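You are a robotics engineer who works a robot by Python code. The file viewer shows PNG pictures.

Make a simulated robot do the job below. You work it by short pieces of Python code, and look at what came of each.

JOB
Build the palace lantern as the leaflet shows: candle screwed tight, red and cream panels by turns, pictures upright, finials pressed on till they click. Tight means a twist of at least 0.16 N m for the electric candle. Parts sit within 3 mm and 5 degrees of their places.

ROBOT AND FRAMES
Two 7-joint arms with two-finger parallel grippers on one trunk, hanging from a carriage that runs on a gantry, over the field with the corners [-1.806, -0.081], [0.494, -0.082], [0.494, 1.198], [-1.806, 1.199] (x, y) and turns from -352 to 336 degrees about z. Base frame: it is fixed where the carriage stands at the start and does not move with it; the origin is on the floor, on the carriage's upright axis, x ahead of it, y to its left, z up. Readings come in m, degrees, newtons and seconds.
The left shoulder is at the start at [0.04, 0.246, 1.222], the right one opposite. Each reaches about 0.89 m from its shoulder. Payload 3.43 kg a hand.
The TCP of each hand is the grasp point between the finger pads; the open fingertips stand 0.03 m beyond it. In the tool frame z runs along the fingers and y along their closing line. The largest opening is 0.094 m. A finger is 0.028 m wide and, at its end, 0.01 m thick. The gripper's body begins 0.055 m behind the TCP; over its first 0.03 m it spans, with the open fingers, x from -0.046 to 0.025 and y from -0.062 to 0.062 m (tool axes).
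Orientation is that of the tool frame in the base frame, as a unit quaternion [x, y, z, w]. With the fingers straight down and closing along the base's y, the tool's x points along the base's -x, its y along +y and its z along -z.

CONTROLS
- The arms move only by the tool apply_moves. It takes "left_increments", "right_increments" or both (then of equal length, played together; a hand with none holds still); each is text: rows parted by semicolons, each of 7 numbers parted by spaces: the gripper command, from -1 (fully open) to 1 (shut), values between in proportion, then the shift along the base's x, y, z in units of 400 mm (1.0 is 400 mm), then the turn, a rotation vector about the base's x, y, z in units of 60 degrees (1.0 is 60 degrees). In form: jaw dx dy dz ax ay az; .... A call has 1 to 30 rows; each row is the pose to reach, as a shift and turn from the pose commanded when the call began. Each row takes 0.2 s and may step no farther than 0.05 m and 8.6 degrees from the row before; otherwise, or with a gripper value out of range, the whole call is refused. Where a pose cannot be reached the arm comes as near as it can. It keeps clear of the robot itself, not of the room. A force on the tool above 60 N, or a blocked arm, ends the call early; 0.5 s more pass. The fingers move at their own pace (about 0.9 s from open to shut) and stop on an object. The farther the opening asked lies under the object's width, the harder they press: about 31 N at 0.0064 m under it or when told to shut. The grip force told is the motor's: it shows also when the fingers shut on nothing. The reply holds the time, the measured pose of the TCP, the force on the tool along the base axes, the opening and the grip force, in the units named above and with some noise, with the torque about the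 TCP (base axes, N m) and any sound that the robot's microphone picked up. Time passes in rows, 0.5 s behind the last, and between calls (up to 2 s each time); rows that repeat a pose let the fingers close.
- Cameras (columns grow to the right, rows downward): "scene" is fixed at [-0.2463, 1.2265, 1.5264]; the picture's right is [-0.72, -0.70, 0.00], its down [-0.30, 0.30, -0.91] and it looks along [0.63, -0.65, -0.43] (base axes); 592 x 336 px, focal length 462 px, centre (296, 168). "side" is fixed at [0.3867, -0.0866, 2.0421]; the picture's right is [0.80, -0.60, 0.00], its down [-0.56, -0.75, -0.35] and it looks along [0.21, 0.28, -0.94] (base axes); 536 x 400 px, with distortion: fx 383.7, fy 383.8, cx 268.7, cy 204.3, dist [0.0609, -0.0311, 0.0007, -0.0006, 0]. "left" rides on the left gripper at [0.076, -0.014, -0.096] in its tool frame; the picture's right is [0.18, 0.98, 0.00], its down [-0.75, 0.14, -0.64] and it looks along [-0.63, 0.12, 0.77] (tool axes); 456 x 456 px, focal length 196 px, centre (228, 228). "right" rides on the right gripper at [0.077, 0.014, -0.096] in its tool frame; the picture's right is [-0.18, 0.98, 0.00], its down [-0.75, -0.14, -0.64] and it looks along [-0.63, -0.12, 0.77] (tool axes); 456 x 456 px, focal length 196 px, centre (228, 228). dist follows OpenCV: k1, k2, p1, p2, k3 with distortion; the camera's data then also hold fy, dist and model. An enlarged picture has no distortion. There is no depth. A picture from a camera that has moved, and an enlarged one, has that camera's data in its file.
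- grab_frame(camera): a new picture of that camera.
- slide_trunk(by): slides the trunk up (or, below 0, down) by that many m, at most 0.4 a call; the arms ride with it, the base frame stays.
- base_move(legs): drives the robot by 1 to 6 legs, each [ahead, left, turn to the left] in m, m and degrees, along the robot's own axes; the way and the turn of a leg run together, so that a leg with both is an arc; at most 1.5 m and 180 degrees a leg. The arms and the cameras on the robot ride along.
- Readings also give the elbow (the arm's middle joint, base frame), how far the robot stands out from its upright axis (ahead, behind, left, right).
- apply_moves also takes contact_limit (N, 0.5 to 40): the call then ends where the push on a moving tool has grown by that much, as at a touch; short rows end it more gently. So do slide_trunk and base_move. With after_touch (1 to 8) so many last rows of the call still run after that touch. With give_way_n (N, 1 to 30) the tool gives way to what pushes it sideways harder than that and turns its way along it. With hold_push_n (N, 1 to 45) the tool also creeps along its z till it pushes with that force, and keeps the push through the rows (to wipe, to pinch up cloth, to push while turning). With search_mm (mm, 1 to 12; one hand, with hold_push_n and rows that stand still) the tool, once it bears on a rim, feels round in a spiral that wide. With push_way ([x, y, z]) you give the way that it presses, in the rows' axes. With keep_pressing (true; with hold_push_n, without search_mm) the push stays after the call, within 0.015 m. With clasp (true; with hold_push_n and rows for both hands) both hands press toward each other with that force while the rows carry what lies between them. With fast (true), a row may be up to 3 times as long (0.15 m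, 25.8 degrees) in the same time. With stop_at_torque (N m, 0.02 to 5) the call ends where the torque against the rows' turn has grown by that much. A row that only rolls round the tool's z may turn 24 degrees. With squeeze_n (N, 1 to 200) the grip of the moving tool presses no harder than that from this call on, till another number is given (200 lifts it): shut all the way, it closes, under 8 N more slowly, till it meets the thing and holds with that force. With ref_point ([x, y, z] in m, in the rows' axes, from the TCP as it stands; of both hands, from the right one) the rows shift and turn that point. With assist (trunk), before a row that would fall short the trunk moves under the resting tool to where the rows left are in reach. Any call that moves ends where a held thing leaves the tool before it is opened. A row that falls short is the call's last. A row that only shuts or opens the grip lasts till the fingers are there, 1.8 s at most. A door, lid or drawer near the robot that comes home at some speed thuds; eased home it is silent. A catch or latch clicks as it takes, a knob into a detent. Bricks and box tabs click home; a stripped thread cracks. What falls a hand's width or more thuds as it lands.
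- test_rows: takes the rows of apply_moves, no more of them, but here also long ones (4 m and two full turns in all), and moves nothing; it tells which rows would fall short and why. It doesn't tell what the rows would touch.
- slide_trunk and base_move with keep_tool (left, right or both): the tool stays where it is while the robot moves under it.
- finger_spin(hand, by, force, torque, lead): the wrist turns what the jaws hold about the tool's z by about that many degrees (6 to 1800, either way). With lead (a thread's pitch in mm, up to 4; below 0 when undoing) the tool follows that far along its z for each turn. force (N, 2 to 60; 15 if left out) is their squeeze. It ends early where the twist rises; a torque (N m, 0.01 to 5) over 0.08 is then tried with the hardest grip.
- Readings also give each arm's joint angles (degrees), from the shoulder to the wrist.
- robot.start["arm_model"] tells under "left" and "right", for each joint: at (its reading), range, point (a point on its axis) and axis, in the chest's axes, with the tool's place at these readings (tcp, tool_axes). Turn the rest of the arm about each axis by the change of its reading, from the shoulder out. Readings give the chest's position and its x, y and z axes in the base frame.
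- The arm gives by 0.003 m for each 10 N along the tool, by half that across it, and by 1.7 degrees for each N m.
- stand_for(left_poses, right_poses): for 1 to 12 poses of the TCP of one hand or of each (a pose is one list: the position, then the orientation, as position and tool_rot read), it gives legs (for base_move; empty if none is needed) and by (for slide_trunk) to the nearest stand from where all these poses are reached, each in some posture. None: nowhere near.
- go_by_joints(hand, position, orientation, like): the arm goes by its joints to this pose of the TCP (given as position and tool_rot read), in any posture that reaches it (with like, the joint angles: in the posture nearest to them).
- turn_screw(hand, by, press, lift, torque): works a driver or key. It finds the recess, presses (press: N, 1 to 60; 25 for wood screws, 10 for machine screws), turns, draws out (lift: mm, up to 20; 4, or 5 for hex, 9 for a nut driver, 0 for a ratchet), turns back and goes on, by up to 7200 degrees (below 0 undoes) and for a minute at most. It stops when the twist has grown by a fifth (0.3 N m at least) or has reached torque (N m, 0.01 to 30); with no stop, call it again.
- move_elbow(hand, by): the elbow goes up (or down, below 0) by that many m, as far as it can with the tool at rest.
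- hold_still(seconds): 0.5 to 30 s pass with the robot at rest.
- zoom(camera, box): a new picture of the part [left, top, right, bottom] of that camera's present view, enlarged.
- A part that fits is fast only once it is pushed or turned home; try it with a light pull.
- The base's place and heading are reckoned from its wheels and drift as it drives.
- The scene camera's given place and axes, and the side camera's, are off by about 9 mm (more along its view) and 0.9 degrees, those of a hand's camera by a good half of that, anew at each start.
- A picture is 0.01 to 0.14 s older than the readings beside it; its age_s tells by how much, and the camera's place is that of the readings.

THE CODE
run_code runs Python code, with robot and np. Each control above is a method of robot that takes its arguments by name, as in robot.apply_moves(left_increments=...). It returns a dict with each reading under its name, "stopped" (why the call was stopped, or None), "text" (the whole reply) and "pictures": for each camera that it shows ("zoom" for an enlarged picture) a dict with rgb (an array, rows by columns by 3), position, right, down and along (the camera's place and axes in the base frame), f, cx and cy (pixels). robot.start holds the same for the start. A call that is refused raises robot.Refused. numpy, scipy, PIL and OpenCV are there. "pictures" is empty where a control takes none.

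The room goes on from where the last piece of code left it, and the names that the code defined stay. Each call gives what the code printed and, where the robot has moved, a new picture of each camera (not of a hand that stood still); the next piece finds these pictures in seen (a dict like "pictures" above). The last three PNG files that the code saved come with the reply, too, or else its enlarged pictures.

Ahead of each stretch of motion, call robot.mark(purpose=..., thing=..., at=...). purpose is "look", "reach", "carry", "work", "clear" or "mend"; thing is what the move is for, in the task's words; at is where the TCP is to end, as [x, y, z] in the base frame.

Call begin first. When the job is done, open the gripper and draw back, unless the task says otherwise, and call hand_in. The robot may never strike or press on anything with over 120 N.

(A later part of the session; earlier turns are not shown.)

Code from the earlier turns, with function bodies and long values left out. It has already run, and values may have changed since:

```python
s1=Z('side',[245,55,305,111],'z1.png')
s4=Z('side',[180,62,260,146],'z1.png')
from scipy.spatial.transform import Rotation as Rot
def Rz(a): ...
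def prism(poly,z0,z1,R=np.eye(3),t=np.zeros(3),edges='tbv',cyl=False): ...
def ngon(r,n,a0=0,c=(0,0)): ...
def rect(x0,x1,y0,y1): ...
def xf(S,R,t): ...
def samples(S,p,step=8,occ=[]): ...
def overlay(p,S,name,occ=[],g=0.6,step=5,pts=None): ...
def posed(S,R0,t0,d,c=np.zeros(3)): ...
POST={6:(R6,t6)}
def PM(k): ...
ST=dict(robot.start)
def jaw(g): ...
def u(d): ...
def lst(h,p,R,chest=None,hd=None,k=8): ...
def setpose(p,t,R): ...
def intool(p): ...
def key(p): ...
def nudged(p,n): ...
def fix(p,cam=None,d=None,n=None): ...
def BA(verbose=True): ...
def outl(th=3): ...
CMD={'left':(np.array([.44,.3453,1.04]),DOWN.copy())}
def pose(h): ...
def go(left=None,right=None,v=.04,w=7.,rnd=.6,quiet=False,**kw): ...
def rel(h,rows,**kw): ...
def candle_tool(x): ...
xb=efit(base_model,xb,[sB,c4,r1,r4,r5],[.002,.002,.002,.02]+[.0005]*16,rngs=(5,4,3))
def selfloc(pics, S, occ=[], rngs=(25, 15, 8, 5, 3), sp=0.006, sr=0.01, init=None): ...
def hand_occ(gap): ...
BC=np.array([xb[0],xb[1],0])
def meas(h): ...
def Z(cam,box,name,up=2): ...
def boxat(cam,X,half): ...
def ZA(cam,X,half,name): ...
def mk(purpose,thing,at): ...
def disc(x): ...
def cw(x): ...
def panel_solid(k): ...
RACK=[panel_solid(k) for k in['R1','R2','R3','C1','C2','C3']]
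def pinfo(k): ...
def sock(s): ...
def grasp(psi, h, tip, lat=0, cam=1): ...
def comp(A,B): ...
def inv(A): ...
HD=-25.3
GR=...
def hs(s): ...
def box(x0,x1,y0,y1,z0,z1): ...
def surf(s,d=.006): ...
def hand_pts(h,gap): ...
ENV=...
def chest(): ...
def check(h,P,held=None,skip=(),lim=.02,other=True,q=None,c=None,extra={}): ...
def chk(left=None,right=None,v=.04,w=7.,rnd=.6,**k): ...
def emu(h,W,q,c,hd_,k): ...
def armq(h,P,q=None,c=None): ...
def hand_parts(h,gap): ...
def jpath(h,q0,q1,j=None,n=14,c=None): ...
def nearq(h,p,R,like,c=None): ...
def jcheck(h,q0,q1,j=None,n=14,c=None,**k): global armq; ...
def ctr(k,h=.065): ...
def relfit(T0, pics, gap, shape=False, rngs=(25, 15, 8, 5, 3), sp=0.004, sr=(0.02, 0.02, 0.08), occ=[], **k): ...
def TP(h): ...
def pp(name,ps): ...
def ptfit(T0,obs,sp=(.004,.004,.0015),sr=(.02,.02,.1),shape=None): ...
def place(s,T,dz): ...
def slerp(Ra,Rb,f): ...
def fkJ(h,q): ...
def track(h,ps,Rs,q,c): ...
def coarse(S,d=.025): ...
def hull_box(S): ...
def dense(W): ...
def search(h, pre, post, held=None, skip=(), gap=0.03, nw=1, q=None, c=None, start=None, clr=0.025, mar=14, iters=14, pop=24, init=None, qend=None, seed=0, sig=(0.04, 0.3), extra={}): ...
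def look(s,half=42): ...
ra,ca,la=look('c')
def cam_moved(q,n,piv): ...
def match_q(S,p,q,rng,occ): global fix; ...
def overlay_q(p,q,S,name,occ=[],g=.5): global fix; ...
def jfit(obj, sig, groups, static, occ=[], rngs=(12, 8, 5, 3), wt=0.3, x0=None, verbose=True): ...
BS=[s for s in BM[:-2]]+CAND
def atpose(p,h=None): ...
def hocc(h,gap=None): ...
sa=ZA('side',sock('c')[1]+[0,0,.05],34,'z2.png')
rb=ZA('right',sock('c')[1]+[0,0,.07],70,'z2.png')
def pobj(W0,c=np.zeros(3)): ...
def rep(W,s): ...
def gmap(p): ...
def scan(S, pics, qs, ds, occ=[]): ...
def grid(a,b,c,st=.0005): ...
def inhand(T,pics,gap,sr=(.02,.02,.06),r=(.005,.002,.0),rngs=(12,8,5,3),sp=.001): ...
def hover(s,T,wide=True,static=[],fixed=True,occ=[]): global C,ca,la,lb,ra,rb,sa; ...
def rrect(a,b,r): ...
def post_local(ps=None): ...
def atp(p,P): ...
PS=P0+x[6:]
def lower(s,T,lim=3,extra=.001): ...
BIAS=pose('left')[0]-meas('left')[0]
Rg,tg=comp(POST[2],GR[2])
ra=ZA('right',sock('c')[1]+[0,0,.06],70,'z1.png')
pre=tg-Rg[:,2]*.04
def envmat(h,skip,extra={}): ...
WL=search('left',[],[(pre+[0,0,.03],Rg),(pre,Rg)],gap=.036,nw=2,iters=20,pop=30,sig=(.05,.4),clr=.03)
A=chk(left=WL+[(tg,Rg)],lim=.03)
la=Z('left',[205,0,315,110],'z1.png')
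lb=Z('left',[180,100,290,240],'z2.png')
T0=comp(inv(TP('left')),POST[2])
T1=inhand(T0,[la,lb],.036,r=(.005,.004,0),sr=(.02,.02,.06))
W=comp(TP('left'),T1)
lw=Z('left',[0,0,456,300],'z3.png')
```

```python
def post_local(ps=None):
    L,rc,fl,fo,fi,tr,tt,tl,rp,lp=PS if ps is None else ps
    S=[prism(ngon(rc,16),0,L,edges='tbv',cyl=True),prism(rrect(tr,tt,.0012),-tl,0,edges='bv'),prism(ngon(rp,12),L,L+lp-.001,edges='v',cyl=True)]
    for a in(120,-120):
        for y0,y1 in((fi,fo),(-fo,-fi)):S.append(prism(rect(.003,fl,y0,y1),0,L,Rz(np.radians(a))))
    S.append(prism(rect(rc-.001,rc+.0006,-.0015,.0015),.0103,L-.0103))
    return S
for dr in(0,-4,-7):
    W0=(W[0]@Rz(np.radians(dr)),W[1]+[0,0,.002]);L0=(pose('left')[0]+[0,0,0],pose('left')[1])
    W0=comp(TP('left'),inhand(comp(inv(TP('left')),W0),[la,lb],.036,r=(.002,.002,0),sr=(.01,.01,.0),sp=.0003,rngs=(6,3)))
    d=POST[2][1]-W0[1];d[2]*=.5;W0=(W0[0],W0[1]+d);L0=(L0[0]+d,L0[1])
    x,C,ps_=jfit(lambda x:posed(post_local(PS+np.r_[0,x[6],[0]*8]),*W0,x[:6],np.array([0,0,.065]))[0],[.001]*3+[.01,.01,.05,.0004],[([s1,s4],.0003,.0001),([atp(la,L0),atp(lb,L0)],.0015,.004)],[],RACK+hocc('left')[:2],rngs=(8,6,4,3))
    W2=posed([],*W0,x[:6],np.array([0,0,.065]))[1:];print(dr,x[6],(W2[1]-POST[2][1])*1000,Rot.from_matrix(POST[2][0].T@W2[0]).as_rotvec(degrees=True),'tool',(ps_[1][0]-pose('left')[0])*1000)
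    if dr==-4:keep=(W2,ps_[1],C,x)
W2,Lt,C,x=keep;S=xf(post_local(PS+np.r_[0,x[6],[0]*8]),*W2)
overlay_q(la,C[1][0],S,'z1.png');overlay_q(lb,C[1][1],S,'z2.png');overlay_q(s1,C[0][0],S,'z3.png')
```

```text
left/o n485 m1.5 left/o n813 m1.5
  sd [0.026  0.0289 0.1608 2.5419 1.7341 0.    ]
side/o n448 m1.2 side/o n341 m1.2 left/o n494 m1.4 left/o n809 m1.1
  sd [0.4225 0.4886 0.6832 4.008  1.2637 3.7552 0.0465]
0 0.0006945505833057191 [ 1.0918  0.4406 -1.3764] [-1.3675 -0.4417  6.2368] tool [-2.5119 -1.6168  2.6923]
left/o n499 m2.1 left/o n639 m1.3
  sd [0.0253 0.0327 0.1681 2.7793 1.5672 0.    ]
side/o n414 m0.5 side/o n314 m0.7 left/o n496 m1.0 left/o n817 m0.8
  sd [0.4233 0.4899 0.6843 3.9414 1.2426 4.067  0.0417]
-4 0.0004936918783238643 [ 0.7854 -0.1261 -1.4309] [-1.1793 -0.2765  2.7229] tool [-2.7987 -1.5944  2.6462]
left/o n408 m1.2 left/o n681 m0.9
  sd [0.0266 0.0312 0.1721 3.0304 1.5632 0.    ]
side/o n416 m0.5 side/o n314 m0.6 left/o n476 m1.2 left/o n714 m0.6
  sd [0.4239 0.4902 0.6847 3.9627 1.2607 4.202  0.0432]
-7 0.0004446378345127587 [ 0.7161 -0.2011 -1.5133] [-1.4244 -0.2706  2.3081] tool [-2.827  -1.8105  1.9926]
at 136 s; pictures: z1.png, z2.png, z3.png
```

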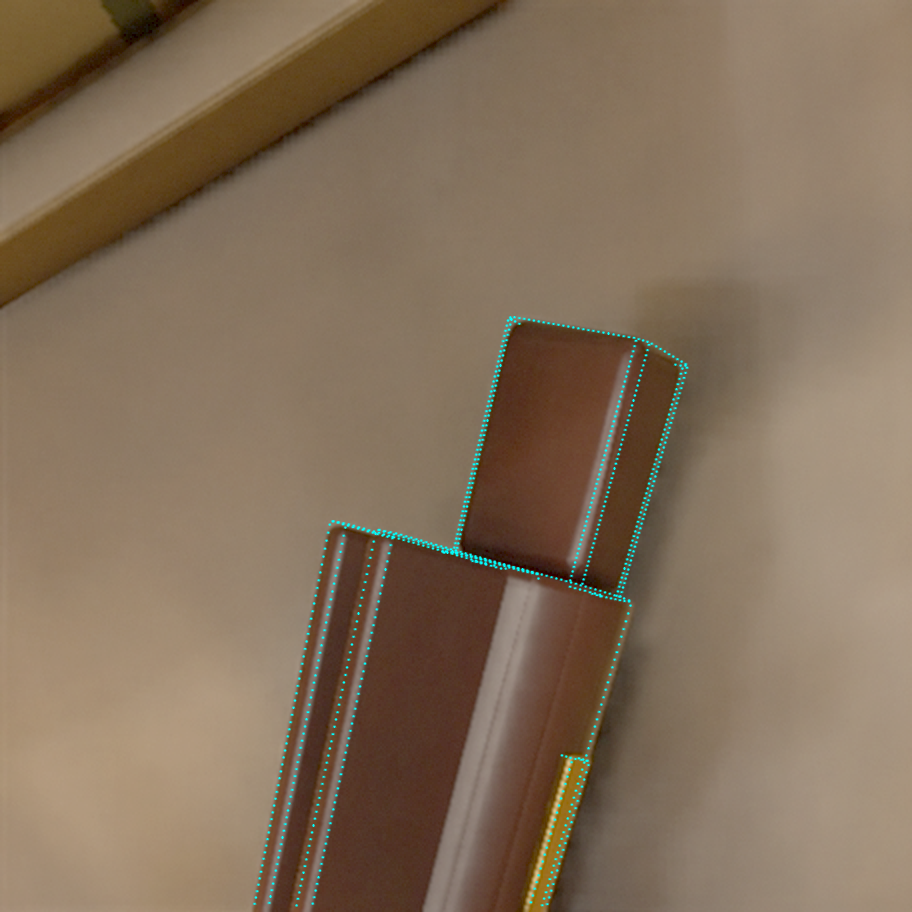

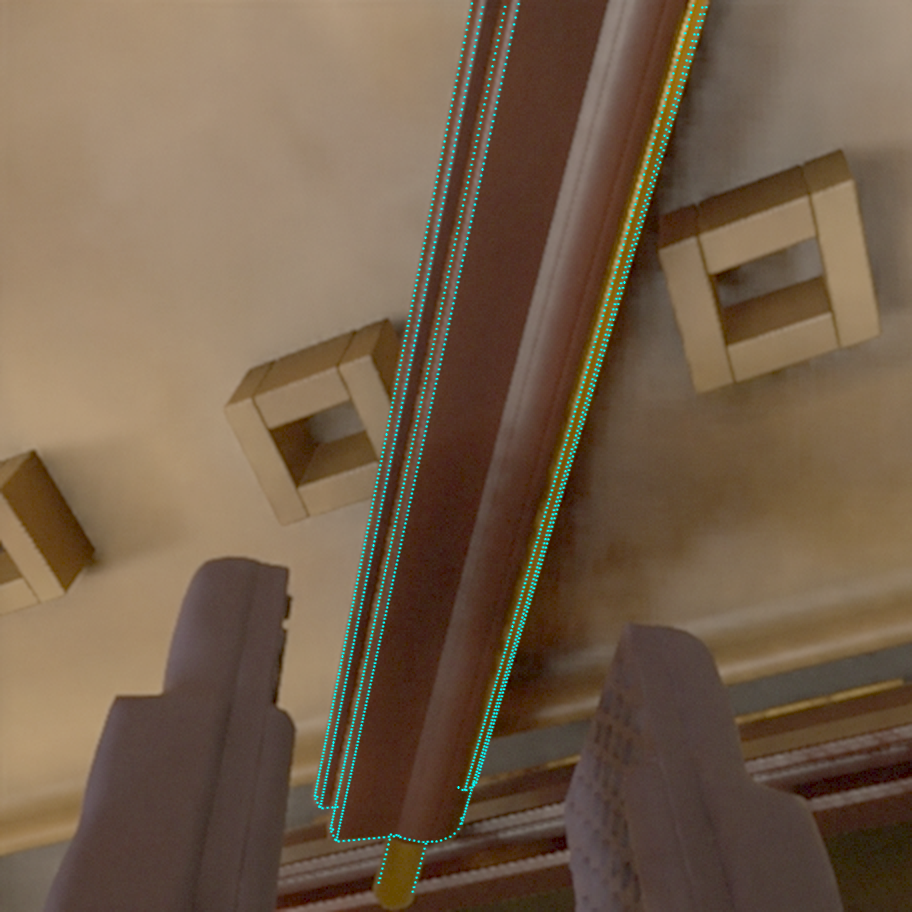

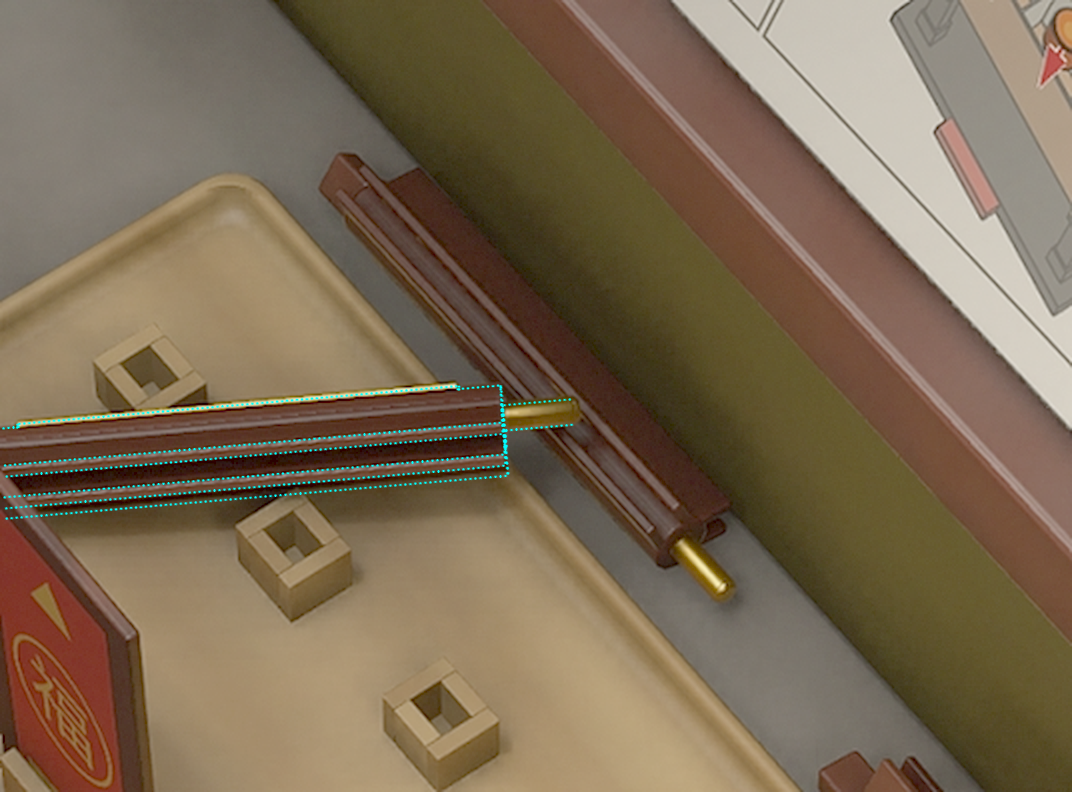

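```python
PS[1]=.0076;POST[2]=W2;ENV['P2']=PM(2);CMD['left']=Lt
GR[2]=grasp(54,.083,-.0058,lat=.0045,cam=-1);Rg,tg=comp(POST[2],GR[2])
WL=[(tg-Rg[:,2]*.018,Rg,jaw(.036)),(tg,Rg,jaw(.034))]
A=chk(left=WL,v=.02)
mk('reach','post lying across the tray',tg)
go(left=WL,v=.02,contact_limit=3)
la=Z('left',[205,0,315,110],'z1.png');lb=Z('left',[180,100,290,260],'z2.png')
T=inhand(inv(GR[2]),[la,lb],.034,r=(.003,.003,0));print(inv(T)[1],GR[2][1],Rot.from_matrix(inv(T)[0]@GR[2][0].T).as_rotvec(degrees=True))
for p,n in((la,'z1.png'),(lb,'z2.png')):overlay(intool(p),xf(post_local(),*T),n,occ=hand_occ(.034),g=.5)
```

```text
left n 5 ik err 0.0001 min margin 30 q end [ 15.  37.  56.  32. -41. -72. -33.] el [0.6  0.49 1.24]
   clear: fing-holders 3.1@4, fing-P2 4.0@3, fing-rim 13.4@3, cam-C3 13.5@4, fing-tray 14.5@4, fing-table 17.8@4
left [0.8671 0.6375 0.9086] F [0.1, 0.2, 2.0] T [0.01, 0.04, -0.04] gap 0.0343 g 0.1 q [15.3, 37.8, 55.0, 31.4, -39.9, -70.9, -33.6] el [0.5993, 0.4912, 1.2405]
  | left joints allow a turn about the tool's z of: [150.0, -300.0]
  left err mm [-0.5  1.7 -2. ] deg [ 0.5  -0.05 -0.08]
left/o n596 m1.0 left/o n721 m1.1
  sd [0.012  0.0327 0.1487 1.33   0.8101 2.7409]
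[0.0112 0.0239 0.0828] [0.0106 0.0222 0.083 ] [-0.7868  0.5149  0.1306]
at 139 s; pictures: scene, left, side, z1.png, z2.png
```

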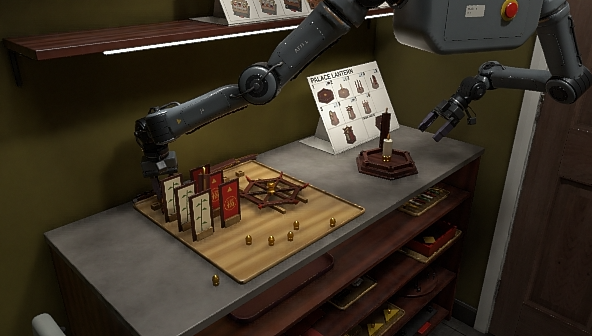

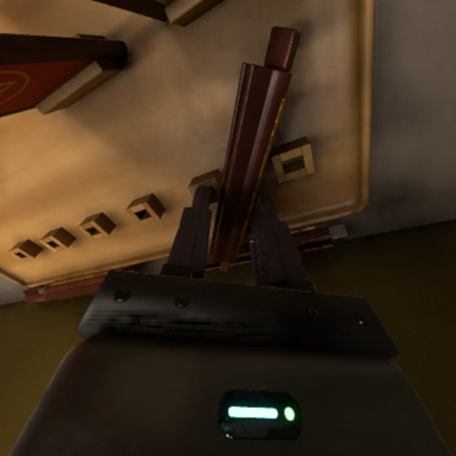

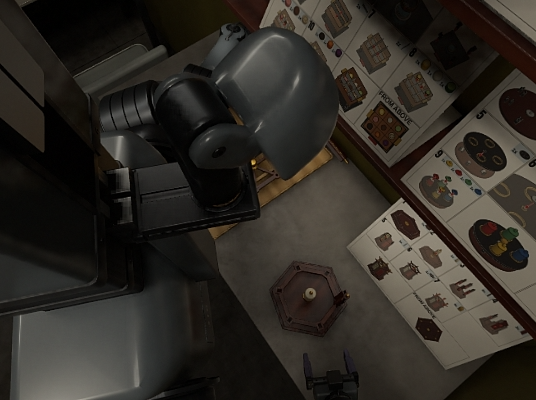

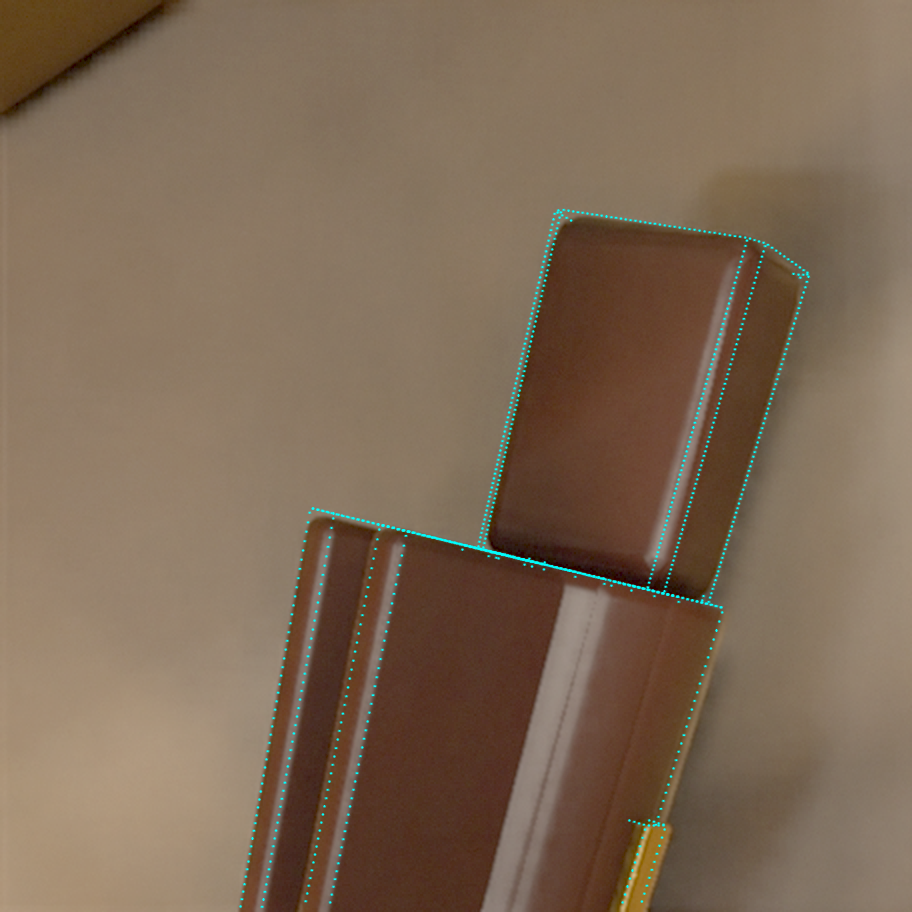

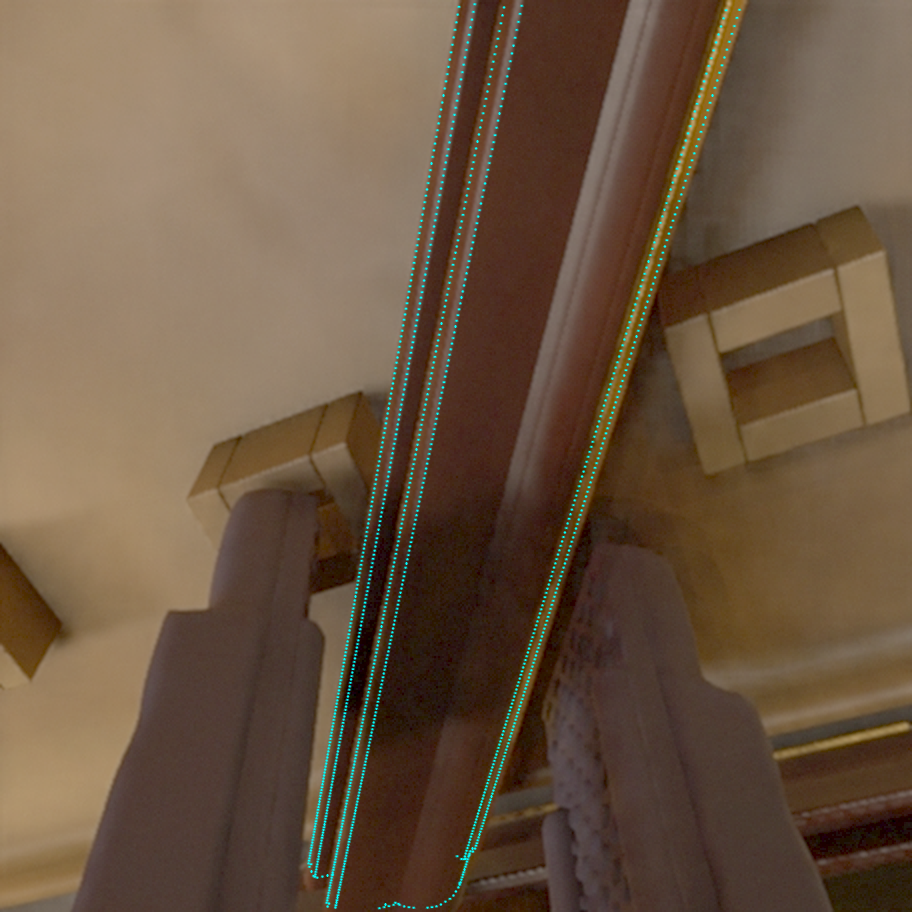

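```python
rel('left',[(1,),(1,)],squeeze_n=28)
def meas_hand(T,r=(.003,.003,0),**k):
    global la,lb
    g=ST['left_finger_gap'];la=Z('left',[205,0,315,110],'z1.png');lb=Z('left',[180,100,290,260],'z2.png')
    T1=inhand(T,[la,lb],g,r=r,**k);z=inv(T1)[0][:,2]
    print('grasp',inv(T1)[1],'was',inv(T)[1],'rot',Rot.from_matrix(inv(T1)[0]@inv(T)[0].T).as_rotvec(degrees=True),'psi %.1f'%np.degrees(np.arctan2(-z[1],-z[0])))
    for p,n in((la,'z1.png'),(lb,'z2.png')):overlay(intool(p),xf(post_local(),*T1),n,occ=hand_occ(g),g=.5)
    return T1
T=meas_hand(T)
```

```text
left [0.8673 0.6353 0.9092] F [-0.4, -3.1, 4.5] T [-0.14, 0.05, 0.05] gap 0.0235 g 30.4 q [15.3, 37.7, 55.2, 31.6, -40.2, -71.2, -33.4] el [0.5981, 0.491, 1.2421]
  | left joints allow a turn about the tool's z of: [150.0, -300.0]
left/o n660 m1.4 left/o n503 m1.4
  sd [0.0135 0.0463 0.1594 1.3083 0.8198 3.196 ]
grasp [0.014  0.0244 0.0846] was [0.0112 0.0239 0.0828] rot [-0.9139  0.4905 -5.0623] psi 49.1
at 140 s; pictures: scene, left, side, z1.png, z2.png
```

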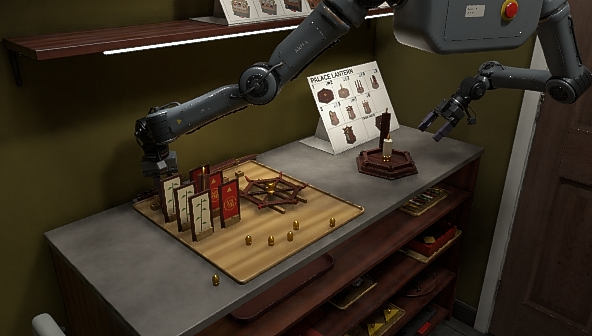

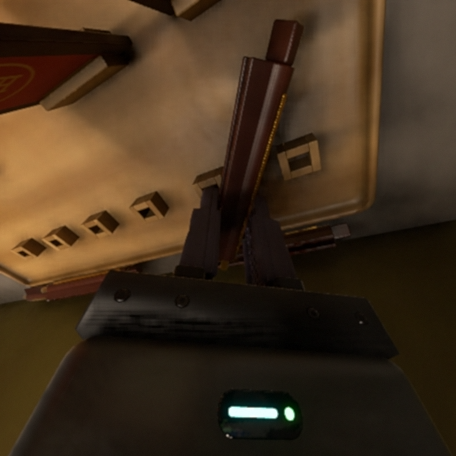

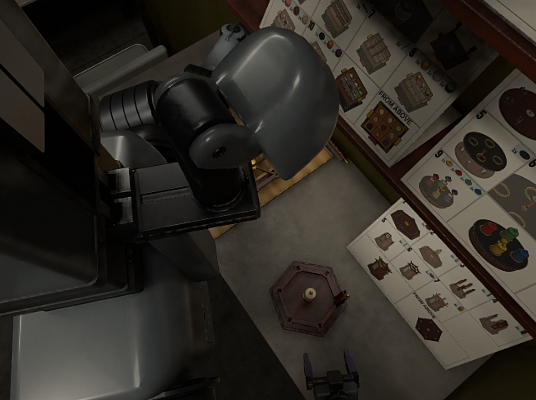

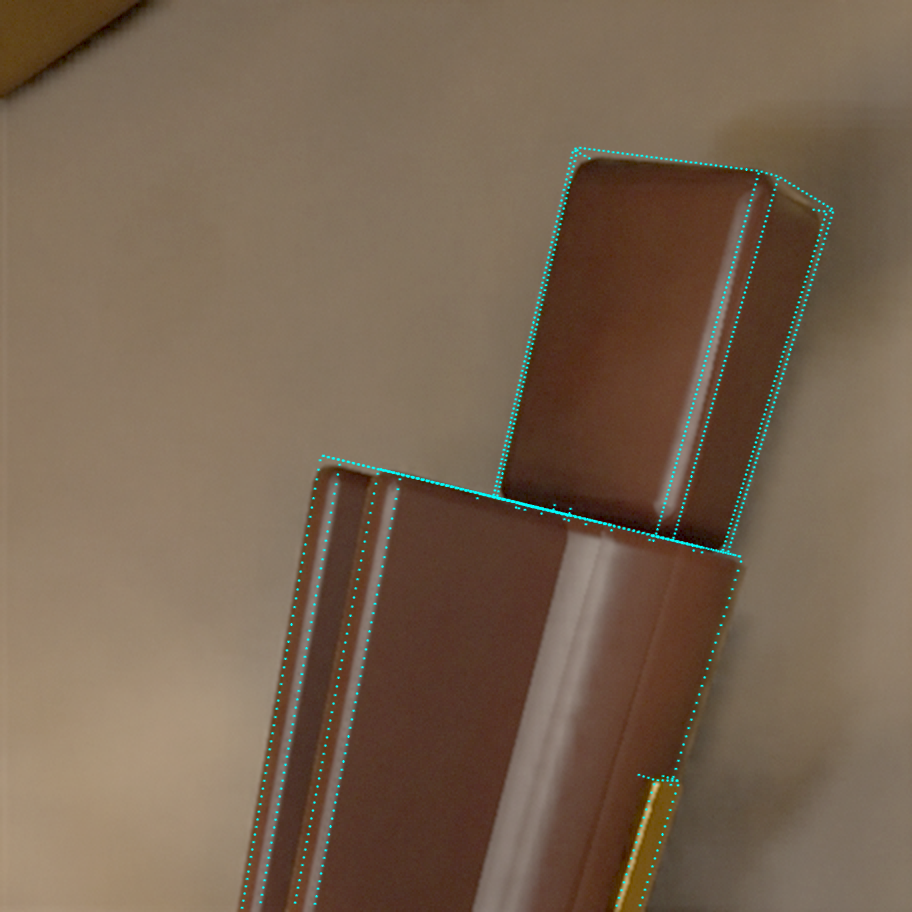

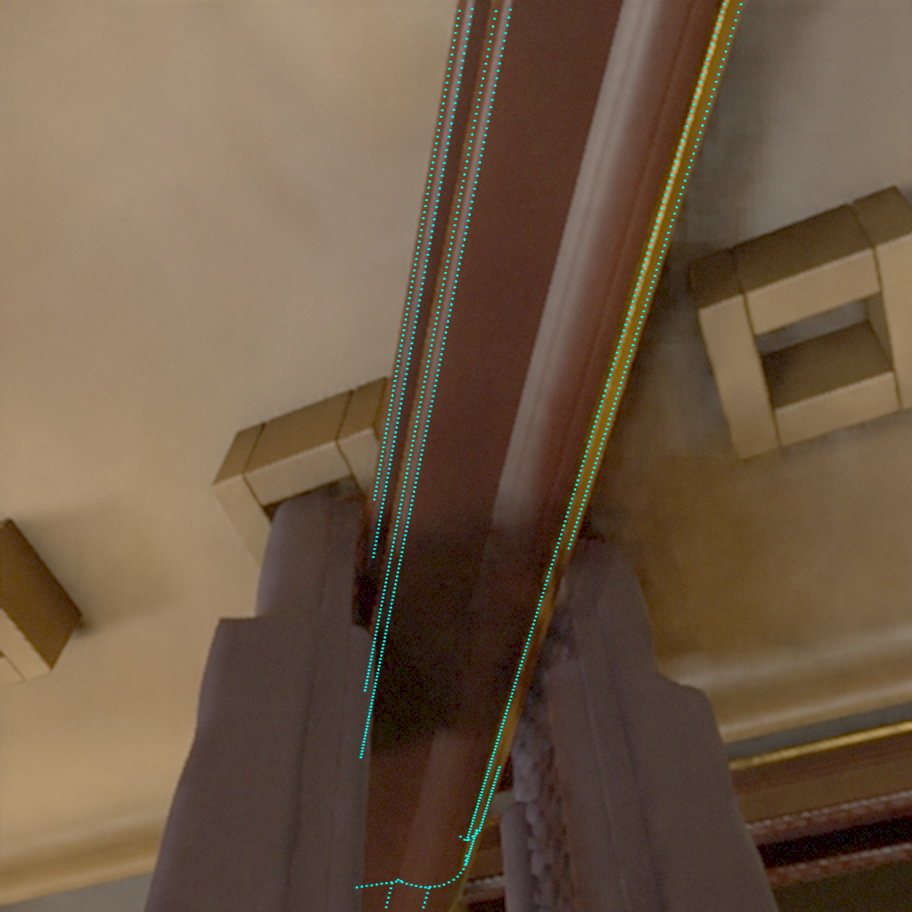

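```python
pt,Rt=place('b',T,.0137+.006);p0,R0=pose('left')
mk('carry','post 2 to its socket',place('b',T,0)[0])
WL=[(p0-R0[:,2]*.01,None),(p0+[.0,-.004,.04],None)]
A=chk(left=WL,held=xf(post_local(),*T),skip=['P2'],v=.025)
go(left=WL,v=.025)
T=meas_hand(T)
```

```text
left n 4 ik err 0.0000 min margin 32 q end [ 15.  34.  63.  43. -51. -82. -25.] el [0.59 0.48 1.23]
   clear: held-rim 5.0@0, held-holders 5.2@0, held-tray 8.7@0, held-P3 8.9@0, fing-holders 10.2@0, held-table 12.0@0, cam-C3 16.2@0, fing-rim 16.6@0, held-C3 19.8@3
left [0.868  0.6331 0.9494] F [0.3, -0.9, -0.3] T [-0.03, -0.03, 0.01] gap 0.0235 g 30.7 q [14.5, 34.7, 61.6, 42.6, -50.1, -80.6, -26.1] el [0.5876, 0.4816, 1.23]
  | left joints allow a turn about the tool's z of: [180.0, -360.0]
  left err mm [ 0.4  1.3 -1.2] deg [ 0.46 -0.17 -0.22]
left/o n661 m1.2 left/o n570 m1.3
  sd [0.0131 0.0417 0.1574 1.2403 0.8814 2.8929]
grasp [0.0143 0.0243 0.0845] was [0.014  0.0244 0.0846] rot [ 0.0213  0.1628 -0.2238] psi 48.8
at 141 s; pictures: scene, left, side, z1.png, z2.png
```

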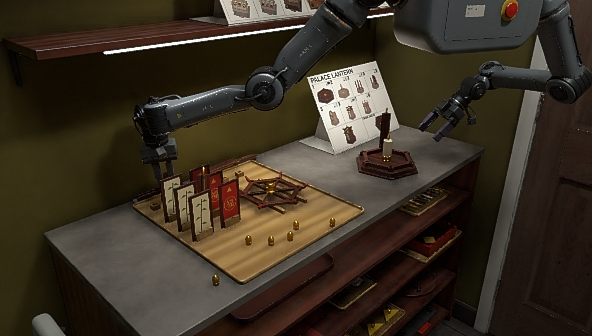

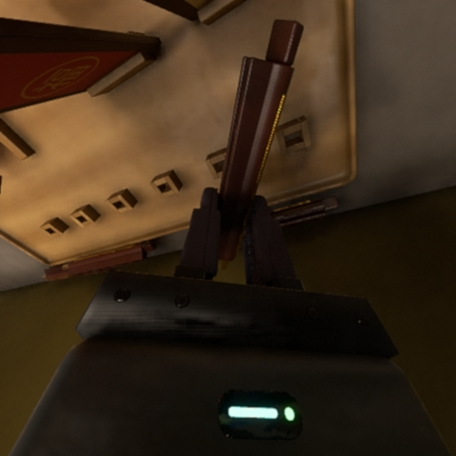

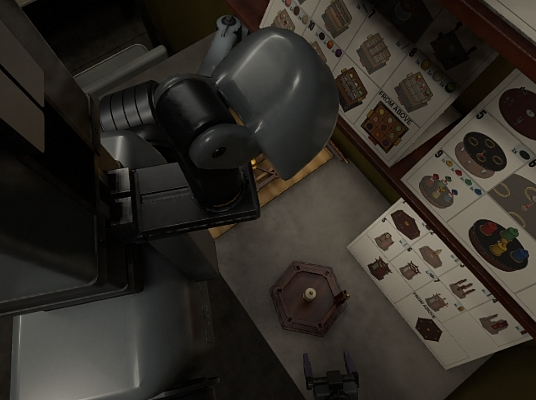

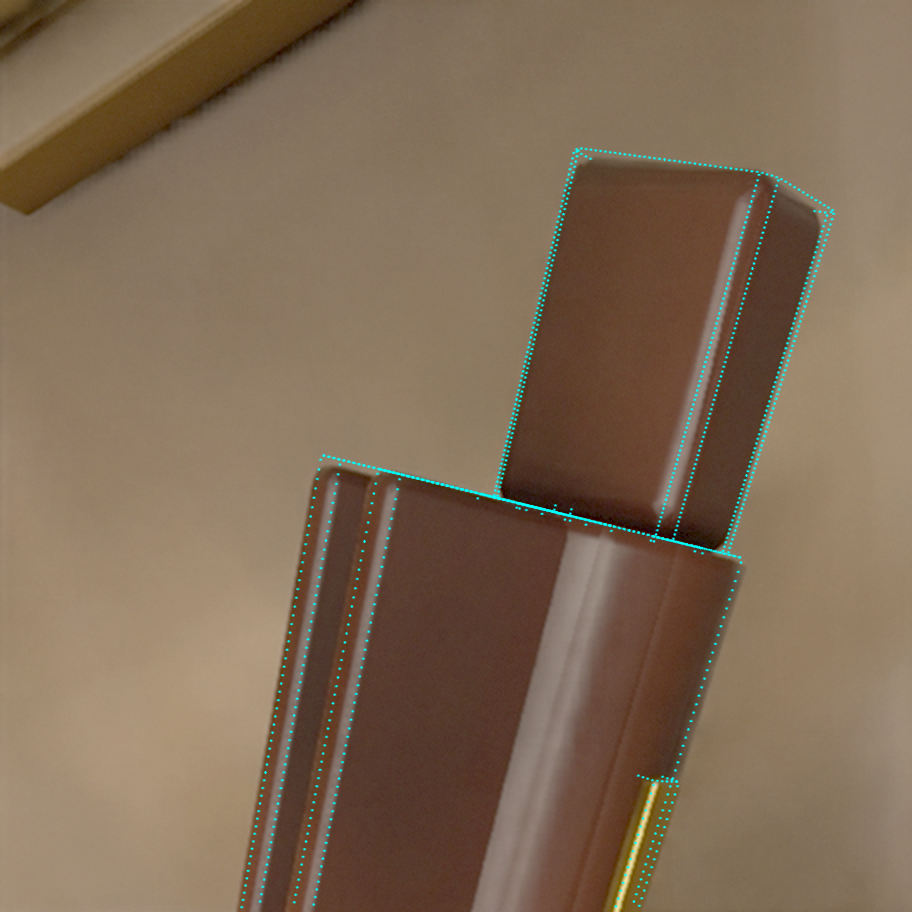

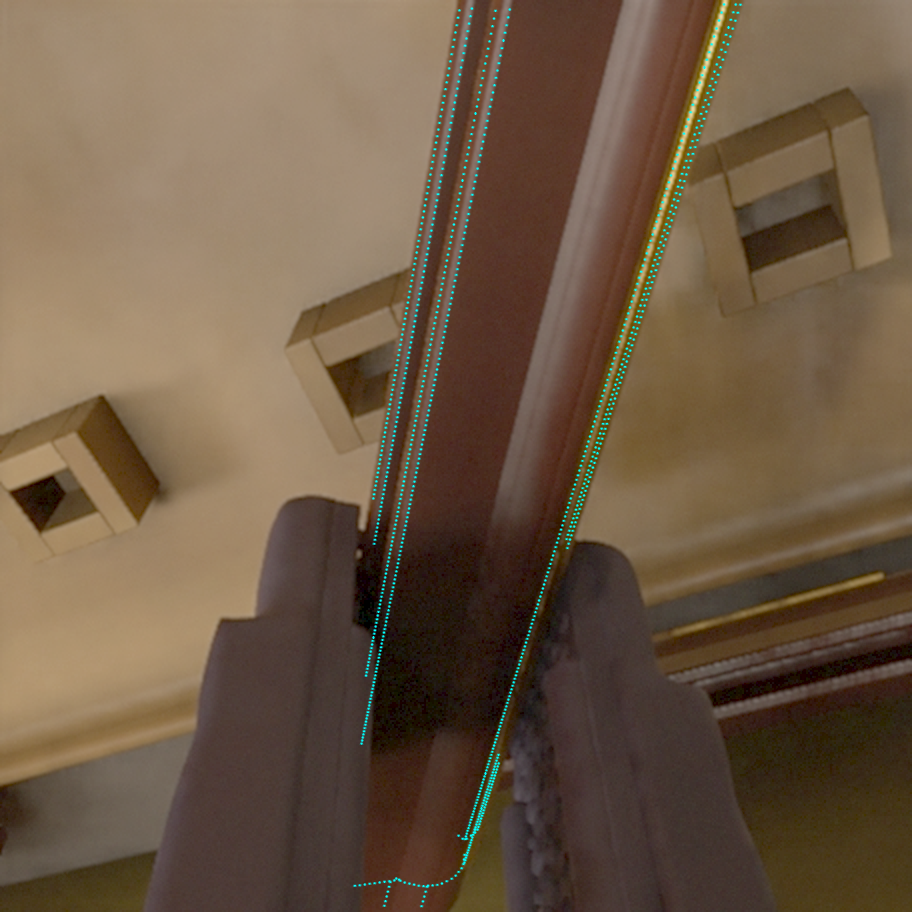

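```python
ENV.pop('P2');HP=xf(post_local(),*T)
pt,Rt=place('b',T,.0137+.007);p0,R0=pose('left');lst('left',pt,Rt,chest(),HD)
ini=[(np.array([.82,.46,1.03]),slerp(R0,Rt,.33)),(np.array([.75,.25,1.05]),slerp(R0,Rt,.66))]
WL=search('left',[(p0+[0,-.01,.03],None)],[(pt+[0,0,.02],Rt),(pt,Rt)],held=HP,gap=.024,init=ini,iters=22,pop=30,sig=(.04,.4),clr=.025)
for p,R in WL:print(p.round(3),R[:,2].round(2),R[:,0].round(2))
A=chk(left=WL+[place('b',T,0)],held=HP,lim=.03)
for a in A['left'][::3]:print(a[0].round(),a[2][3].round(2))
```

```text
0 [  54.   23. -147.   59.   75.   39.   87.] [0.69 0.32 1.27]
   18 [  50.   31. -129.   67.   53.   50.   72.] [0.69 0.36 1.27]
   33 [  45.   36. -114.   72.   32.   55.   57.] [0.68 0.4  1.27]
   49 [ 39.  38. -98.  75.  10.  57.  42.] [0.66 0.42 1.26]
   58 [ 32.  38. -83.  75. -12.  57.  27.] [0.65 0.42 1.24]
   50 [ 26.  36. -67.  72. -34.  55.  12.] [0.63 0.42 1.22]
   28 [ 21.  30. -52.  67. -56.  49.  -3.] [0.6 0.4 1.2]
   2 [ 17.  20. -28.  56. -82.  33. -21.] [0.58 0.36 1.18]
cost 44.9 rows 30 len 0.72 clear 16 arm 43 margin 20 err 0.013 [ 20.  28. -46.  65. -63.  46.  -8.]
[0.866 0.623 0.981] [-0.   -0.12 -0.99] [-0.83  0.55 -0.06]
[0.854 0.443 1.005] [ 0.69  0.28 -0.67] [-0.3   0.95  0.09]
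[0.731 0.162 1.039] [ 0.51 -0.78 -0.35] [ 0.31  0.55 -0.78]
[0.647 0.008 1.023] [-0.47 -0.88  0.04] [-0.02 -0.03 -1.  ]
[0.647 0.008 1.003] [-0.47 -0.88  0.04] [-0.02 -0.03 -1.  ]
left n 33 ik err 0.0002 min margin 21 q end [ 22.  26. -51.  57. -63.  50. -12.] el [0.61 0.38 1.2 ]
   clear: held-base -5.3@32, cam-table 11.6@32, held-C3 19.8@0, held-table 24.5@32, held-wall 29.5@0
[ 15.  33.  65.  47. -54. -86. -23.] [0.59 0.47 1.22]
[  8.  21.  62.  73. -63. -83. -18.] [0.54 0.43 1.18]
[-13.  21.  40.  95. -44. -66. -17.] [0.44 0.47 1.17]
[-30.  38.  10. 106.  -1. -57. -26.] [0.42 0.56 1.24]
[-35.  42.   2. 113.   9. -48. -27.] [0.42 0.58 1.26]
[-39.  39.   4. 118.  -3. -32. -17.] [0.39 0.58 1.26]
[-37.  38.  -1. 118.  -9. -15. -12.] [0.39 0.57 1.25]
[-31.  37.  -7. 114. -16.   1.  -9.] [0.41 0.55 1.23]
[-19.  39. -14. 106. -32.  12.   0.] [0.46 0.54 1.22]
[ -2.  37. -25.  92. -47.  26.   2.] [0.52 0.49 1.2 ]
[ 16.  30. -42.  71. -62.  42.  -5.] [0.59 0.41 1.2 ]
at 141 s; pictures: none, as the robot has not moved
```

```python
mk('carry','post 2 to its socket',place('b',T,0)[0])
go(left=WL)
def reloc_right():
    rw=ZA('right',BC+[0,0,.92],85,'z2.png');oc=hand_occ(.094)
    t,R=selfloc([rw],BS+sum([ENV[k] for k in ENV if k[0]=='S'],[]),oc,sr=0.0003,rngs=(8,5,3),init=pose('right'));print('right moved',(t-pose('right')[0])*1000);CMD['right']=(t,R)
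def hover(s,T,static=[],occ=[],r=(.004,.004,.005),use=('right','scene','side')):
    global ra,ca,sa,la,lb,rb,C,BIAS
    X=sock(s)[1];ra=ZA('right',X+[0,0,.012],42,'z1.png');rb=ZA('right',X+[0,0,.07],70,'z2.png');ca=ZA('scene',X+[0,0,.06],30,'z2.png');sa=ZA('side',X+[0,0,.05],34,'z2.png')
    la=Z('left',[205,0,315,110],'z3.png');lb=Z('left',[180,100,290,260],'z2.png');occ=occ+sum([ENV[k] for k in ENV if k[0]=='S'],[])
    T=inhand(T,[la,lb],ST['left_finger_gap'],r=(.002,.002,0));W0=comp(TP('left'),T);oc=hocc('left')+hocc('right')+occ
    pics=[p for p in(atpose(ra),atpose(rb),ca,sa) if p['cam'] in use];ds=grid(*r,st=.0005);sc=scan(xf(post_local(),*W0),pics,[fix(p) for p in pics],ds,oc+BS+static);d=ds[sc.argmax()];print('scan',d*1000)
    W0=(W0[0],W0[1]+d);L0=(pose('left')[0]+d,pose('left')[1])
    # the socket as the left camera sees it
    q=fix(atp(la,L0));Rl=L0[1];ds=grid(.004,.004,0,st=.0002)@Rl.T
    try:sc=scan(BS,[la],[q],ds,xf(post_local(),*W0));d2=-ds[sc.argmax()];print('left scan',d2*1000)
    except Exception:d2=np.zeros(3)
    L0=(L0[0]+d2,L0[1]);W0=(W0[0],W0[1]+d2*.5)
    G=[([atp(la,L0),atp(lb,L0)],.0015,.004),([atpose(ra),atpose(rb)],.0004,.001),([ca],.001,.0002),([sa],.001,.0002)];G=[g for g in G if g[0][0]['cam'] in use+('left',)]
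    x,C,ps_=jfit(pobj(W0),[.002]*3+[.01,.01,.03],G,BS+static,oc,rngs=(10,7,5,3,3))
    W=posed([],*W0,x)[1:];rep(W,s);CMD['left']=ps_[0];BIAS=ps_[0][0]-meas('left')[0];print('true-reading',BIAS*1000,Rot.from_matrix(ps_[0][1]@meas('left')[1].T).as_rotvec(degrees=True))
    S=xf(post_local(),*W)+BS+static
    for g,c,n in zip(G,C,('z1.png','z2.png','z3.png')):overlay_q(g[0][0],c[0],S,n,oc,g=.45)
    T=comp(inv(TP('left')),W);print('grasp',inv(T)[1]);return T
reloc_right()
T=hover('b',T)
```

```text
left [0.6486 0.0074 1.0021] F [0.3, 0.8, 0.1] T [0.0, 0.04, 0.04] gap 0.0235 g 31.2 q [19.5, 27.9, -45.9, 64.0, -63.0, 45.9, -8.4] el [0.5986, 0.3913, 1.1941]
  | left joints allow a turn about the tool's z of: [260.0, -190.0]
  left err mm [-0.1  0.6 -0.8] deg [0.08 0.04 0.46]
n [1249] med [0.98]
right moved [-0.0561 -0.8695  0.5767]
left/o n653 m1.3 left/o n538 m1.0
  sd [0.0143 0.0403 0.1595 1.4317 0.9294 3.2293]
scan [ 3.   1.5 -2.5]
left scan [-0.0215 -0.0453 -1.3991]
left/o n640 m1.4 left/s n492 m1.3 left/o n576 m0.9 left/s n13 m1.4 right/o n352 m1.0 right/s n648 m0.9 right/o n288 m0.7 right/s n509 m0.7 scene/o n337 m1.4 scene/s n593 m0.7 side/o n215 m1.2 side/s n661 m0.6
  sd [0.0612 0.1156 0.0294 1.1532 0.8963 2.6898]
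tenon end vs socket mm [2.8854 3.2301 3.3119] rot deg [-1.1693  0.5713  2.2754]
true-reading [ 1.7865 -0.1818 -3.1901] [-0.0523 -0.2087 -0.0214]
grasp [0.0119 0.0196 0.0849]
at 148 s; pictures: scene, left, side, z1.png, z2.png, z3.png
```

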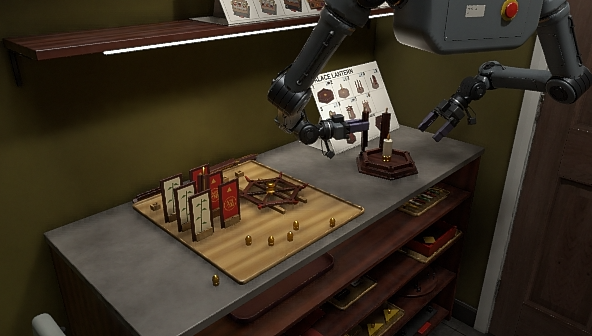

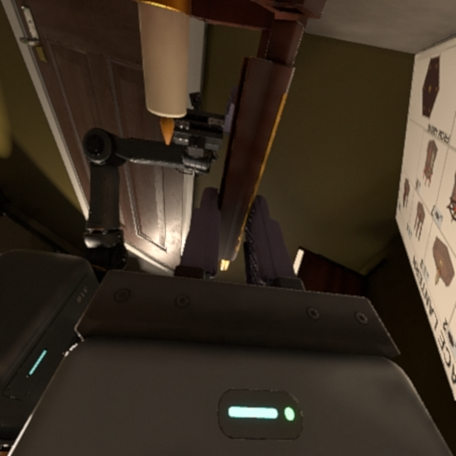

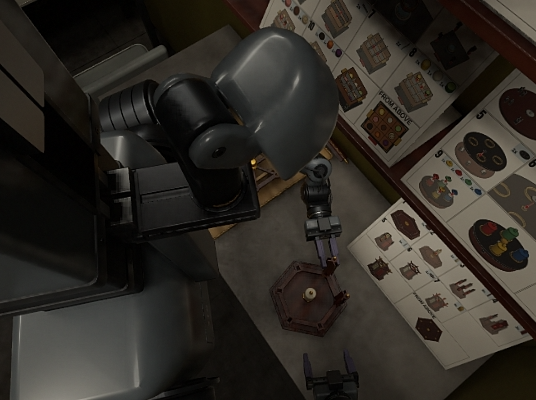

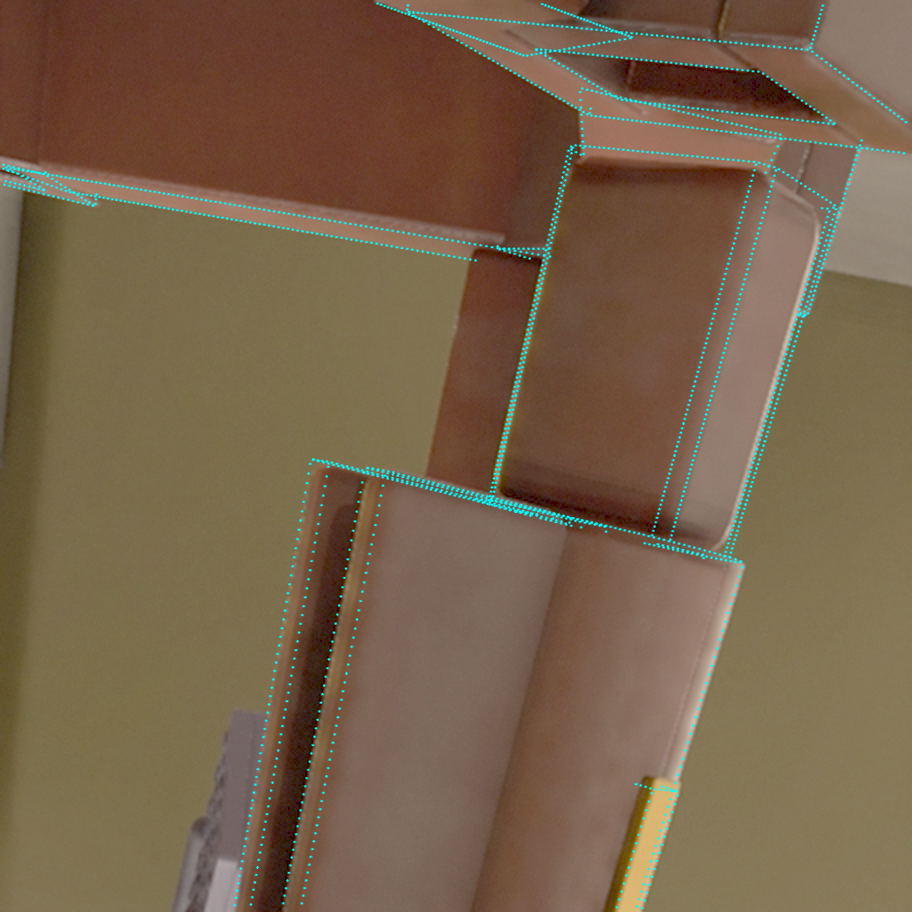

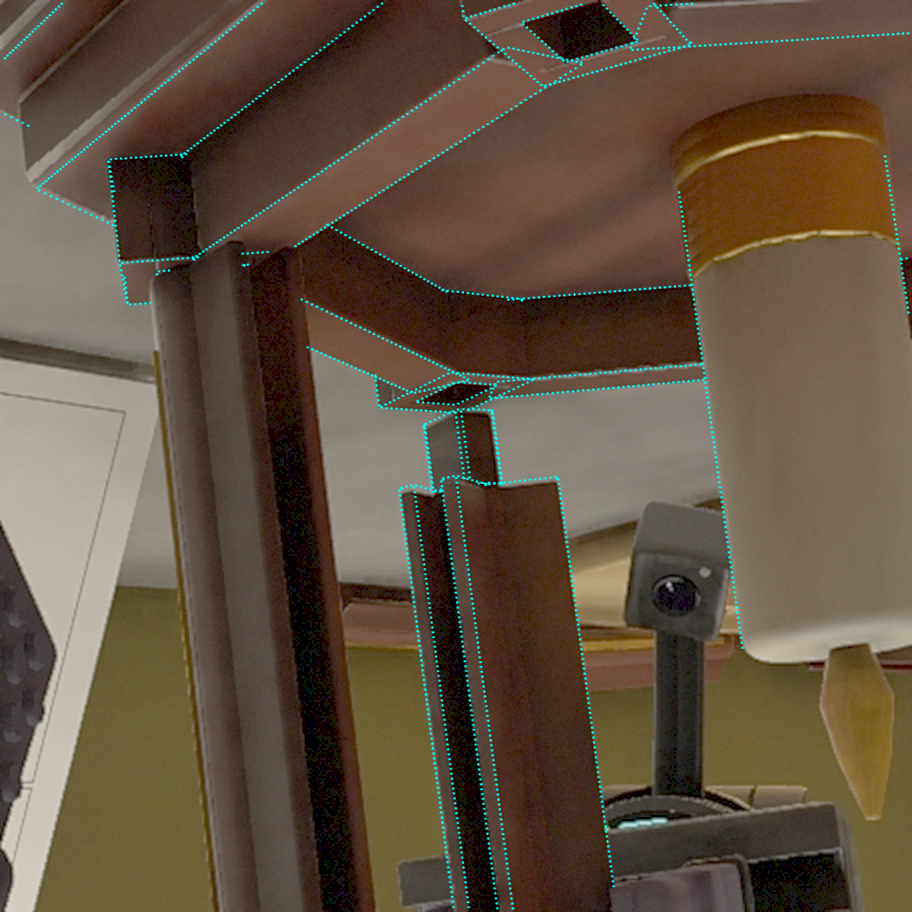

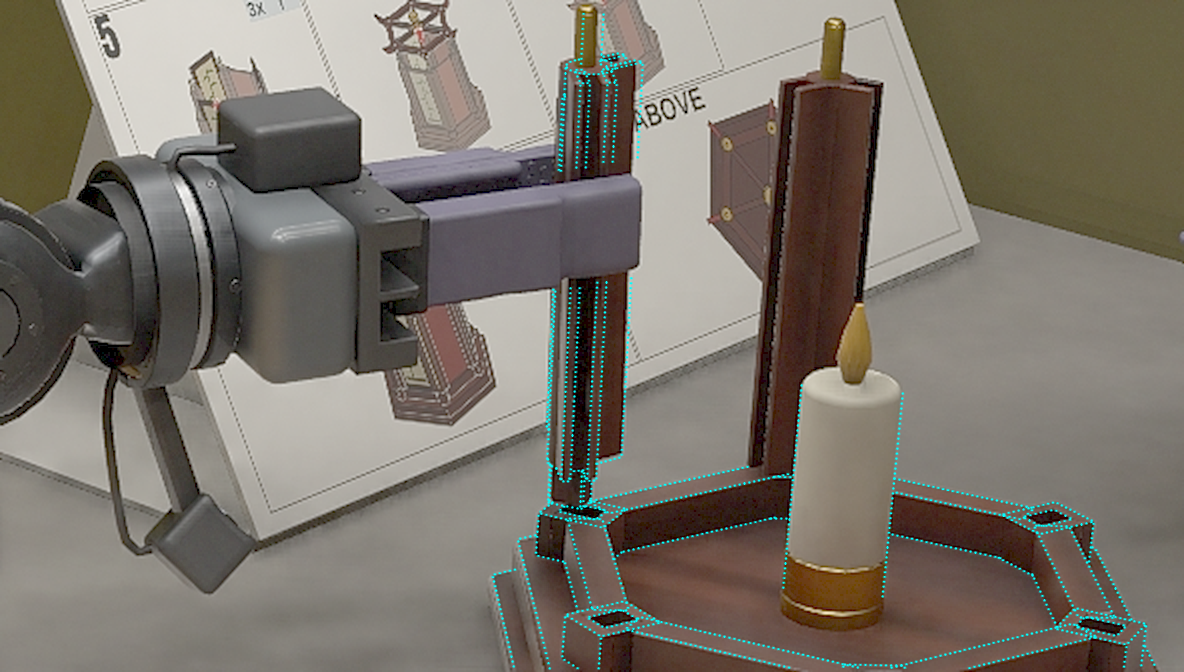

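```python
Wh=comp(TP('left'),T);oc=hocc('left')+hocc('right')+ENV['Sc']
def escore(S,pics,qs,occ):return [round(float(scan(S,[p],[q],np.zeros((1,3)),occ)[0]/max(1,len(samples(S,q,4,occ)[0])))*1000) for p,q in zip(pics,qs)]
Go=[([atpose(ra),atpose(rb)],.0004,.001),([ca],.001,.0002),([sa],.001,.0002)]
for dd in(0,-.0015,-.003):
    W0=(Rz(np.radians(1.5))@sock('b')[0],Wh[1]+u(55)*dd)
    x,C,ps_=jfit(pobj(W0),[.002]*3+[.01,.01,.03],Go,BS,oc,rngs=(10,7,5,3,3),verbose=False);W=posed([],*W0,x)[1:];rep(W,'b')
    print(escore(xf(post_local(),*W),[ra,rb,ca,sa],[C[0][0],C[0][1],C[1][0],C[2][0]],oc+BS))
S=xf(post_local(),*W)+BS
overlay_q(ra,C[0][0],S,'z1.png',oc,g=.45);overlay_q(ca,C[1][0],S,'z2.png',oc,g=.45);overlay_q(sa,C[2][0],S,'z3.png',oc,g=.45)
```

```text
tenon end vs socket mm [3.2844 3.2279 4.1486] rot deg [-0.6392 -0.1367  1.7121]
[285, 285, 227, 167]
tenon end vs socket mm [2.673  2.3958 4.3982] rot deg [-0.3391 -0.4695  1.7134]
[285, 287, 176, 158]
tenon end vs socket mm [1.7525 1.0649 3.9477] rot deg [-0.1505 -0.6306  1.2141]
[264, 279, 172, 138]
at 148 s; pictures: z1.png, z2.png, z3.png
```

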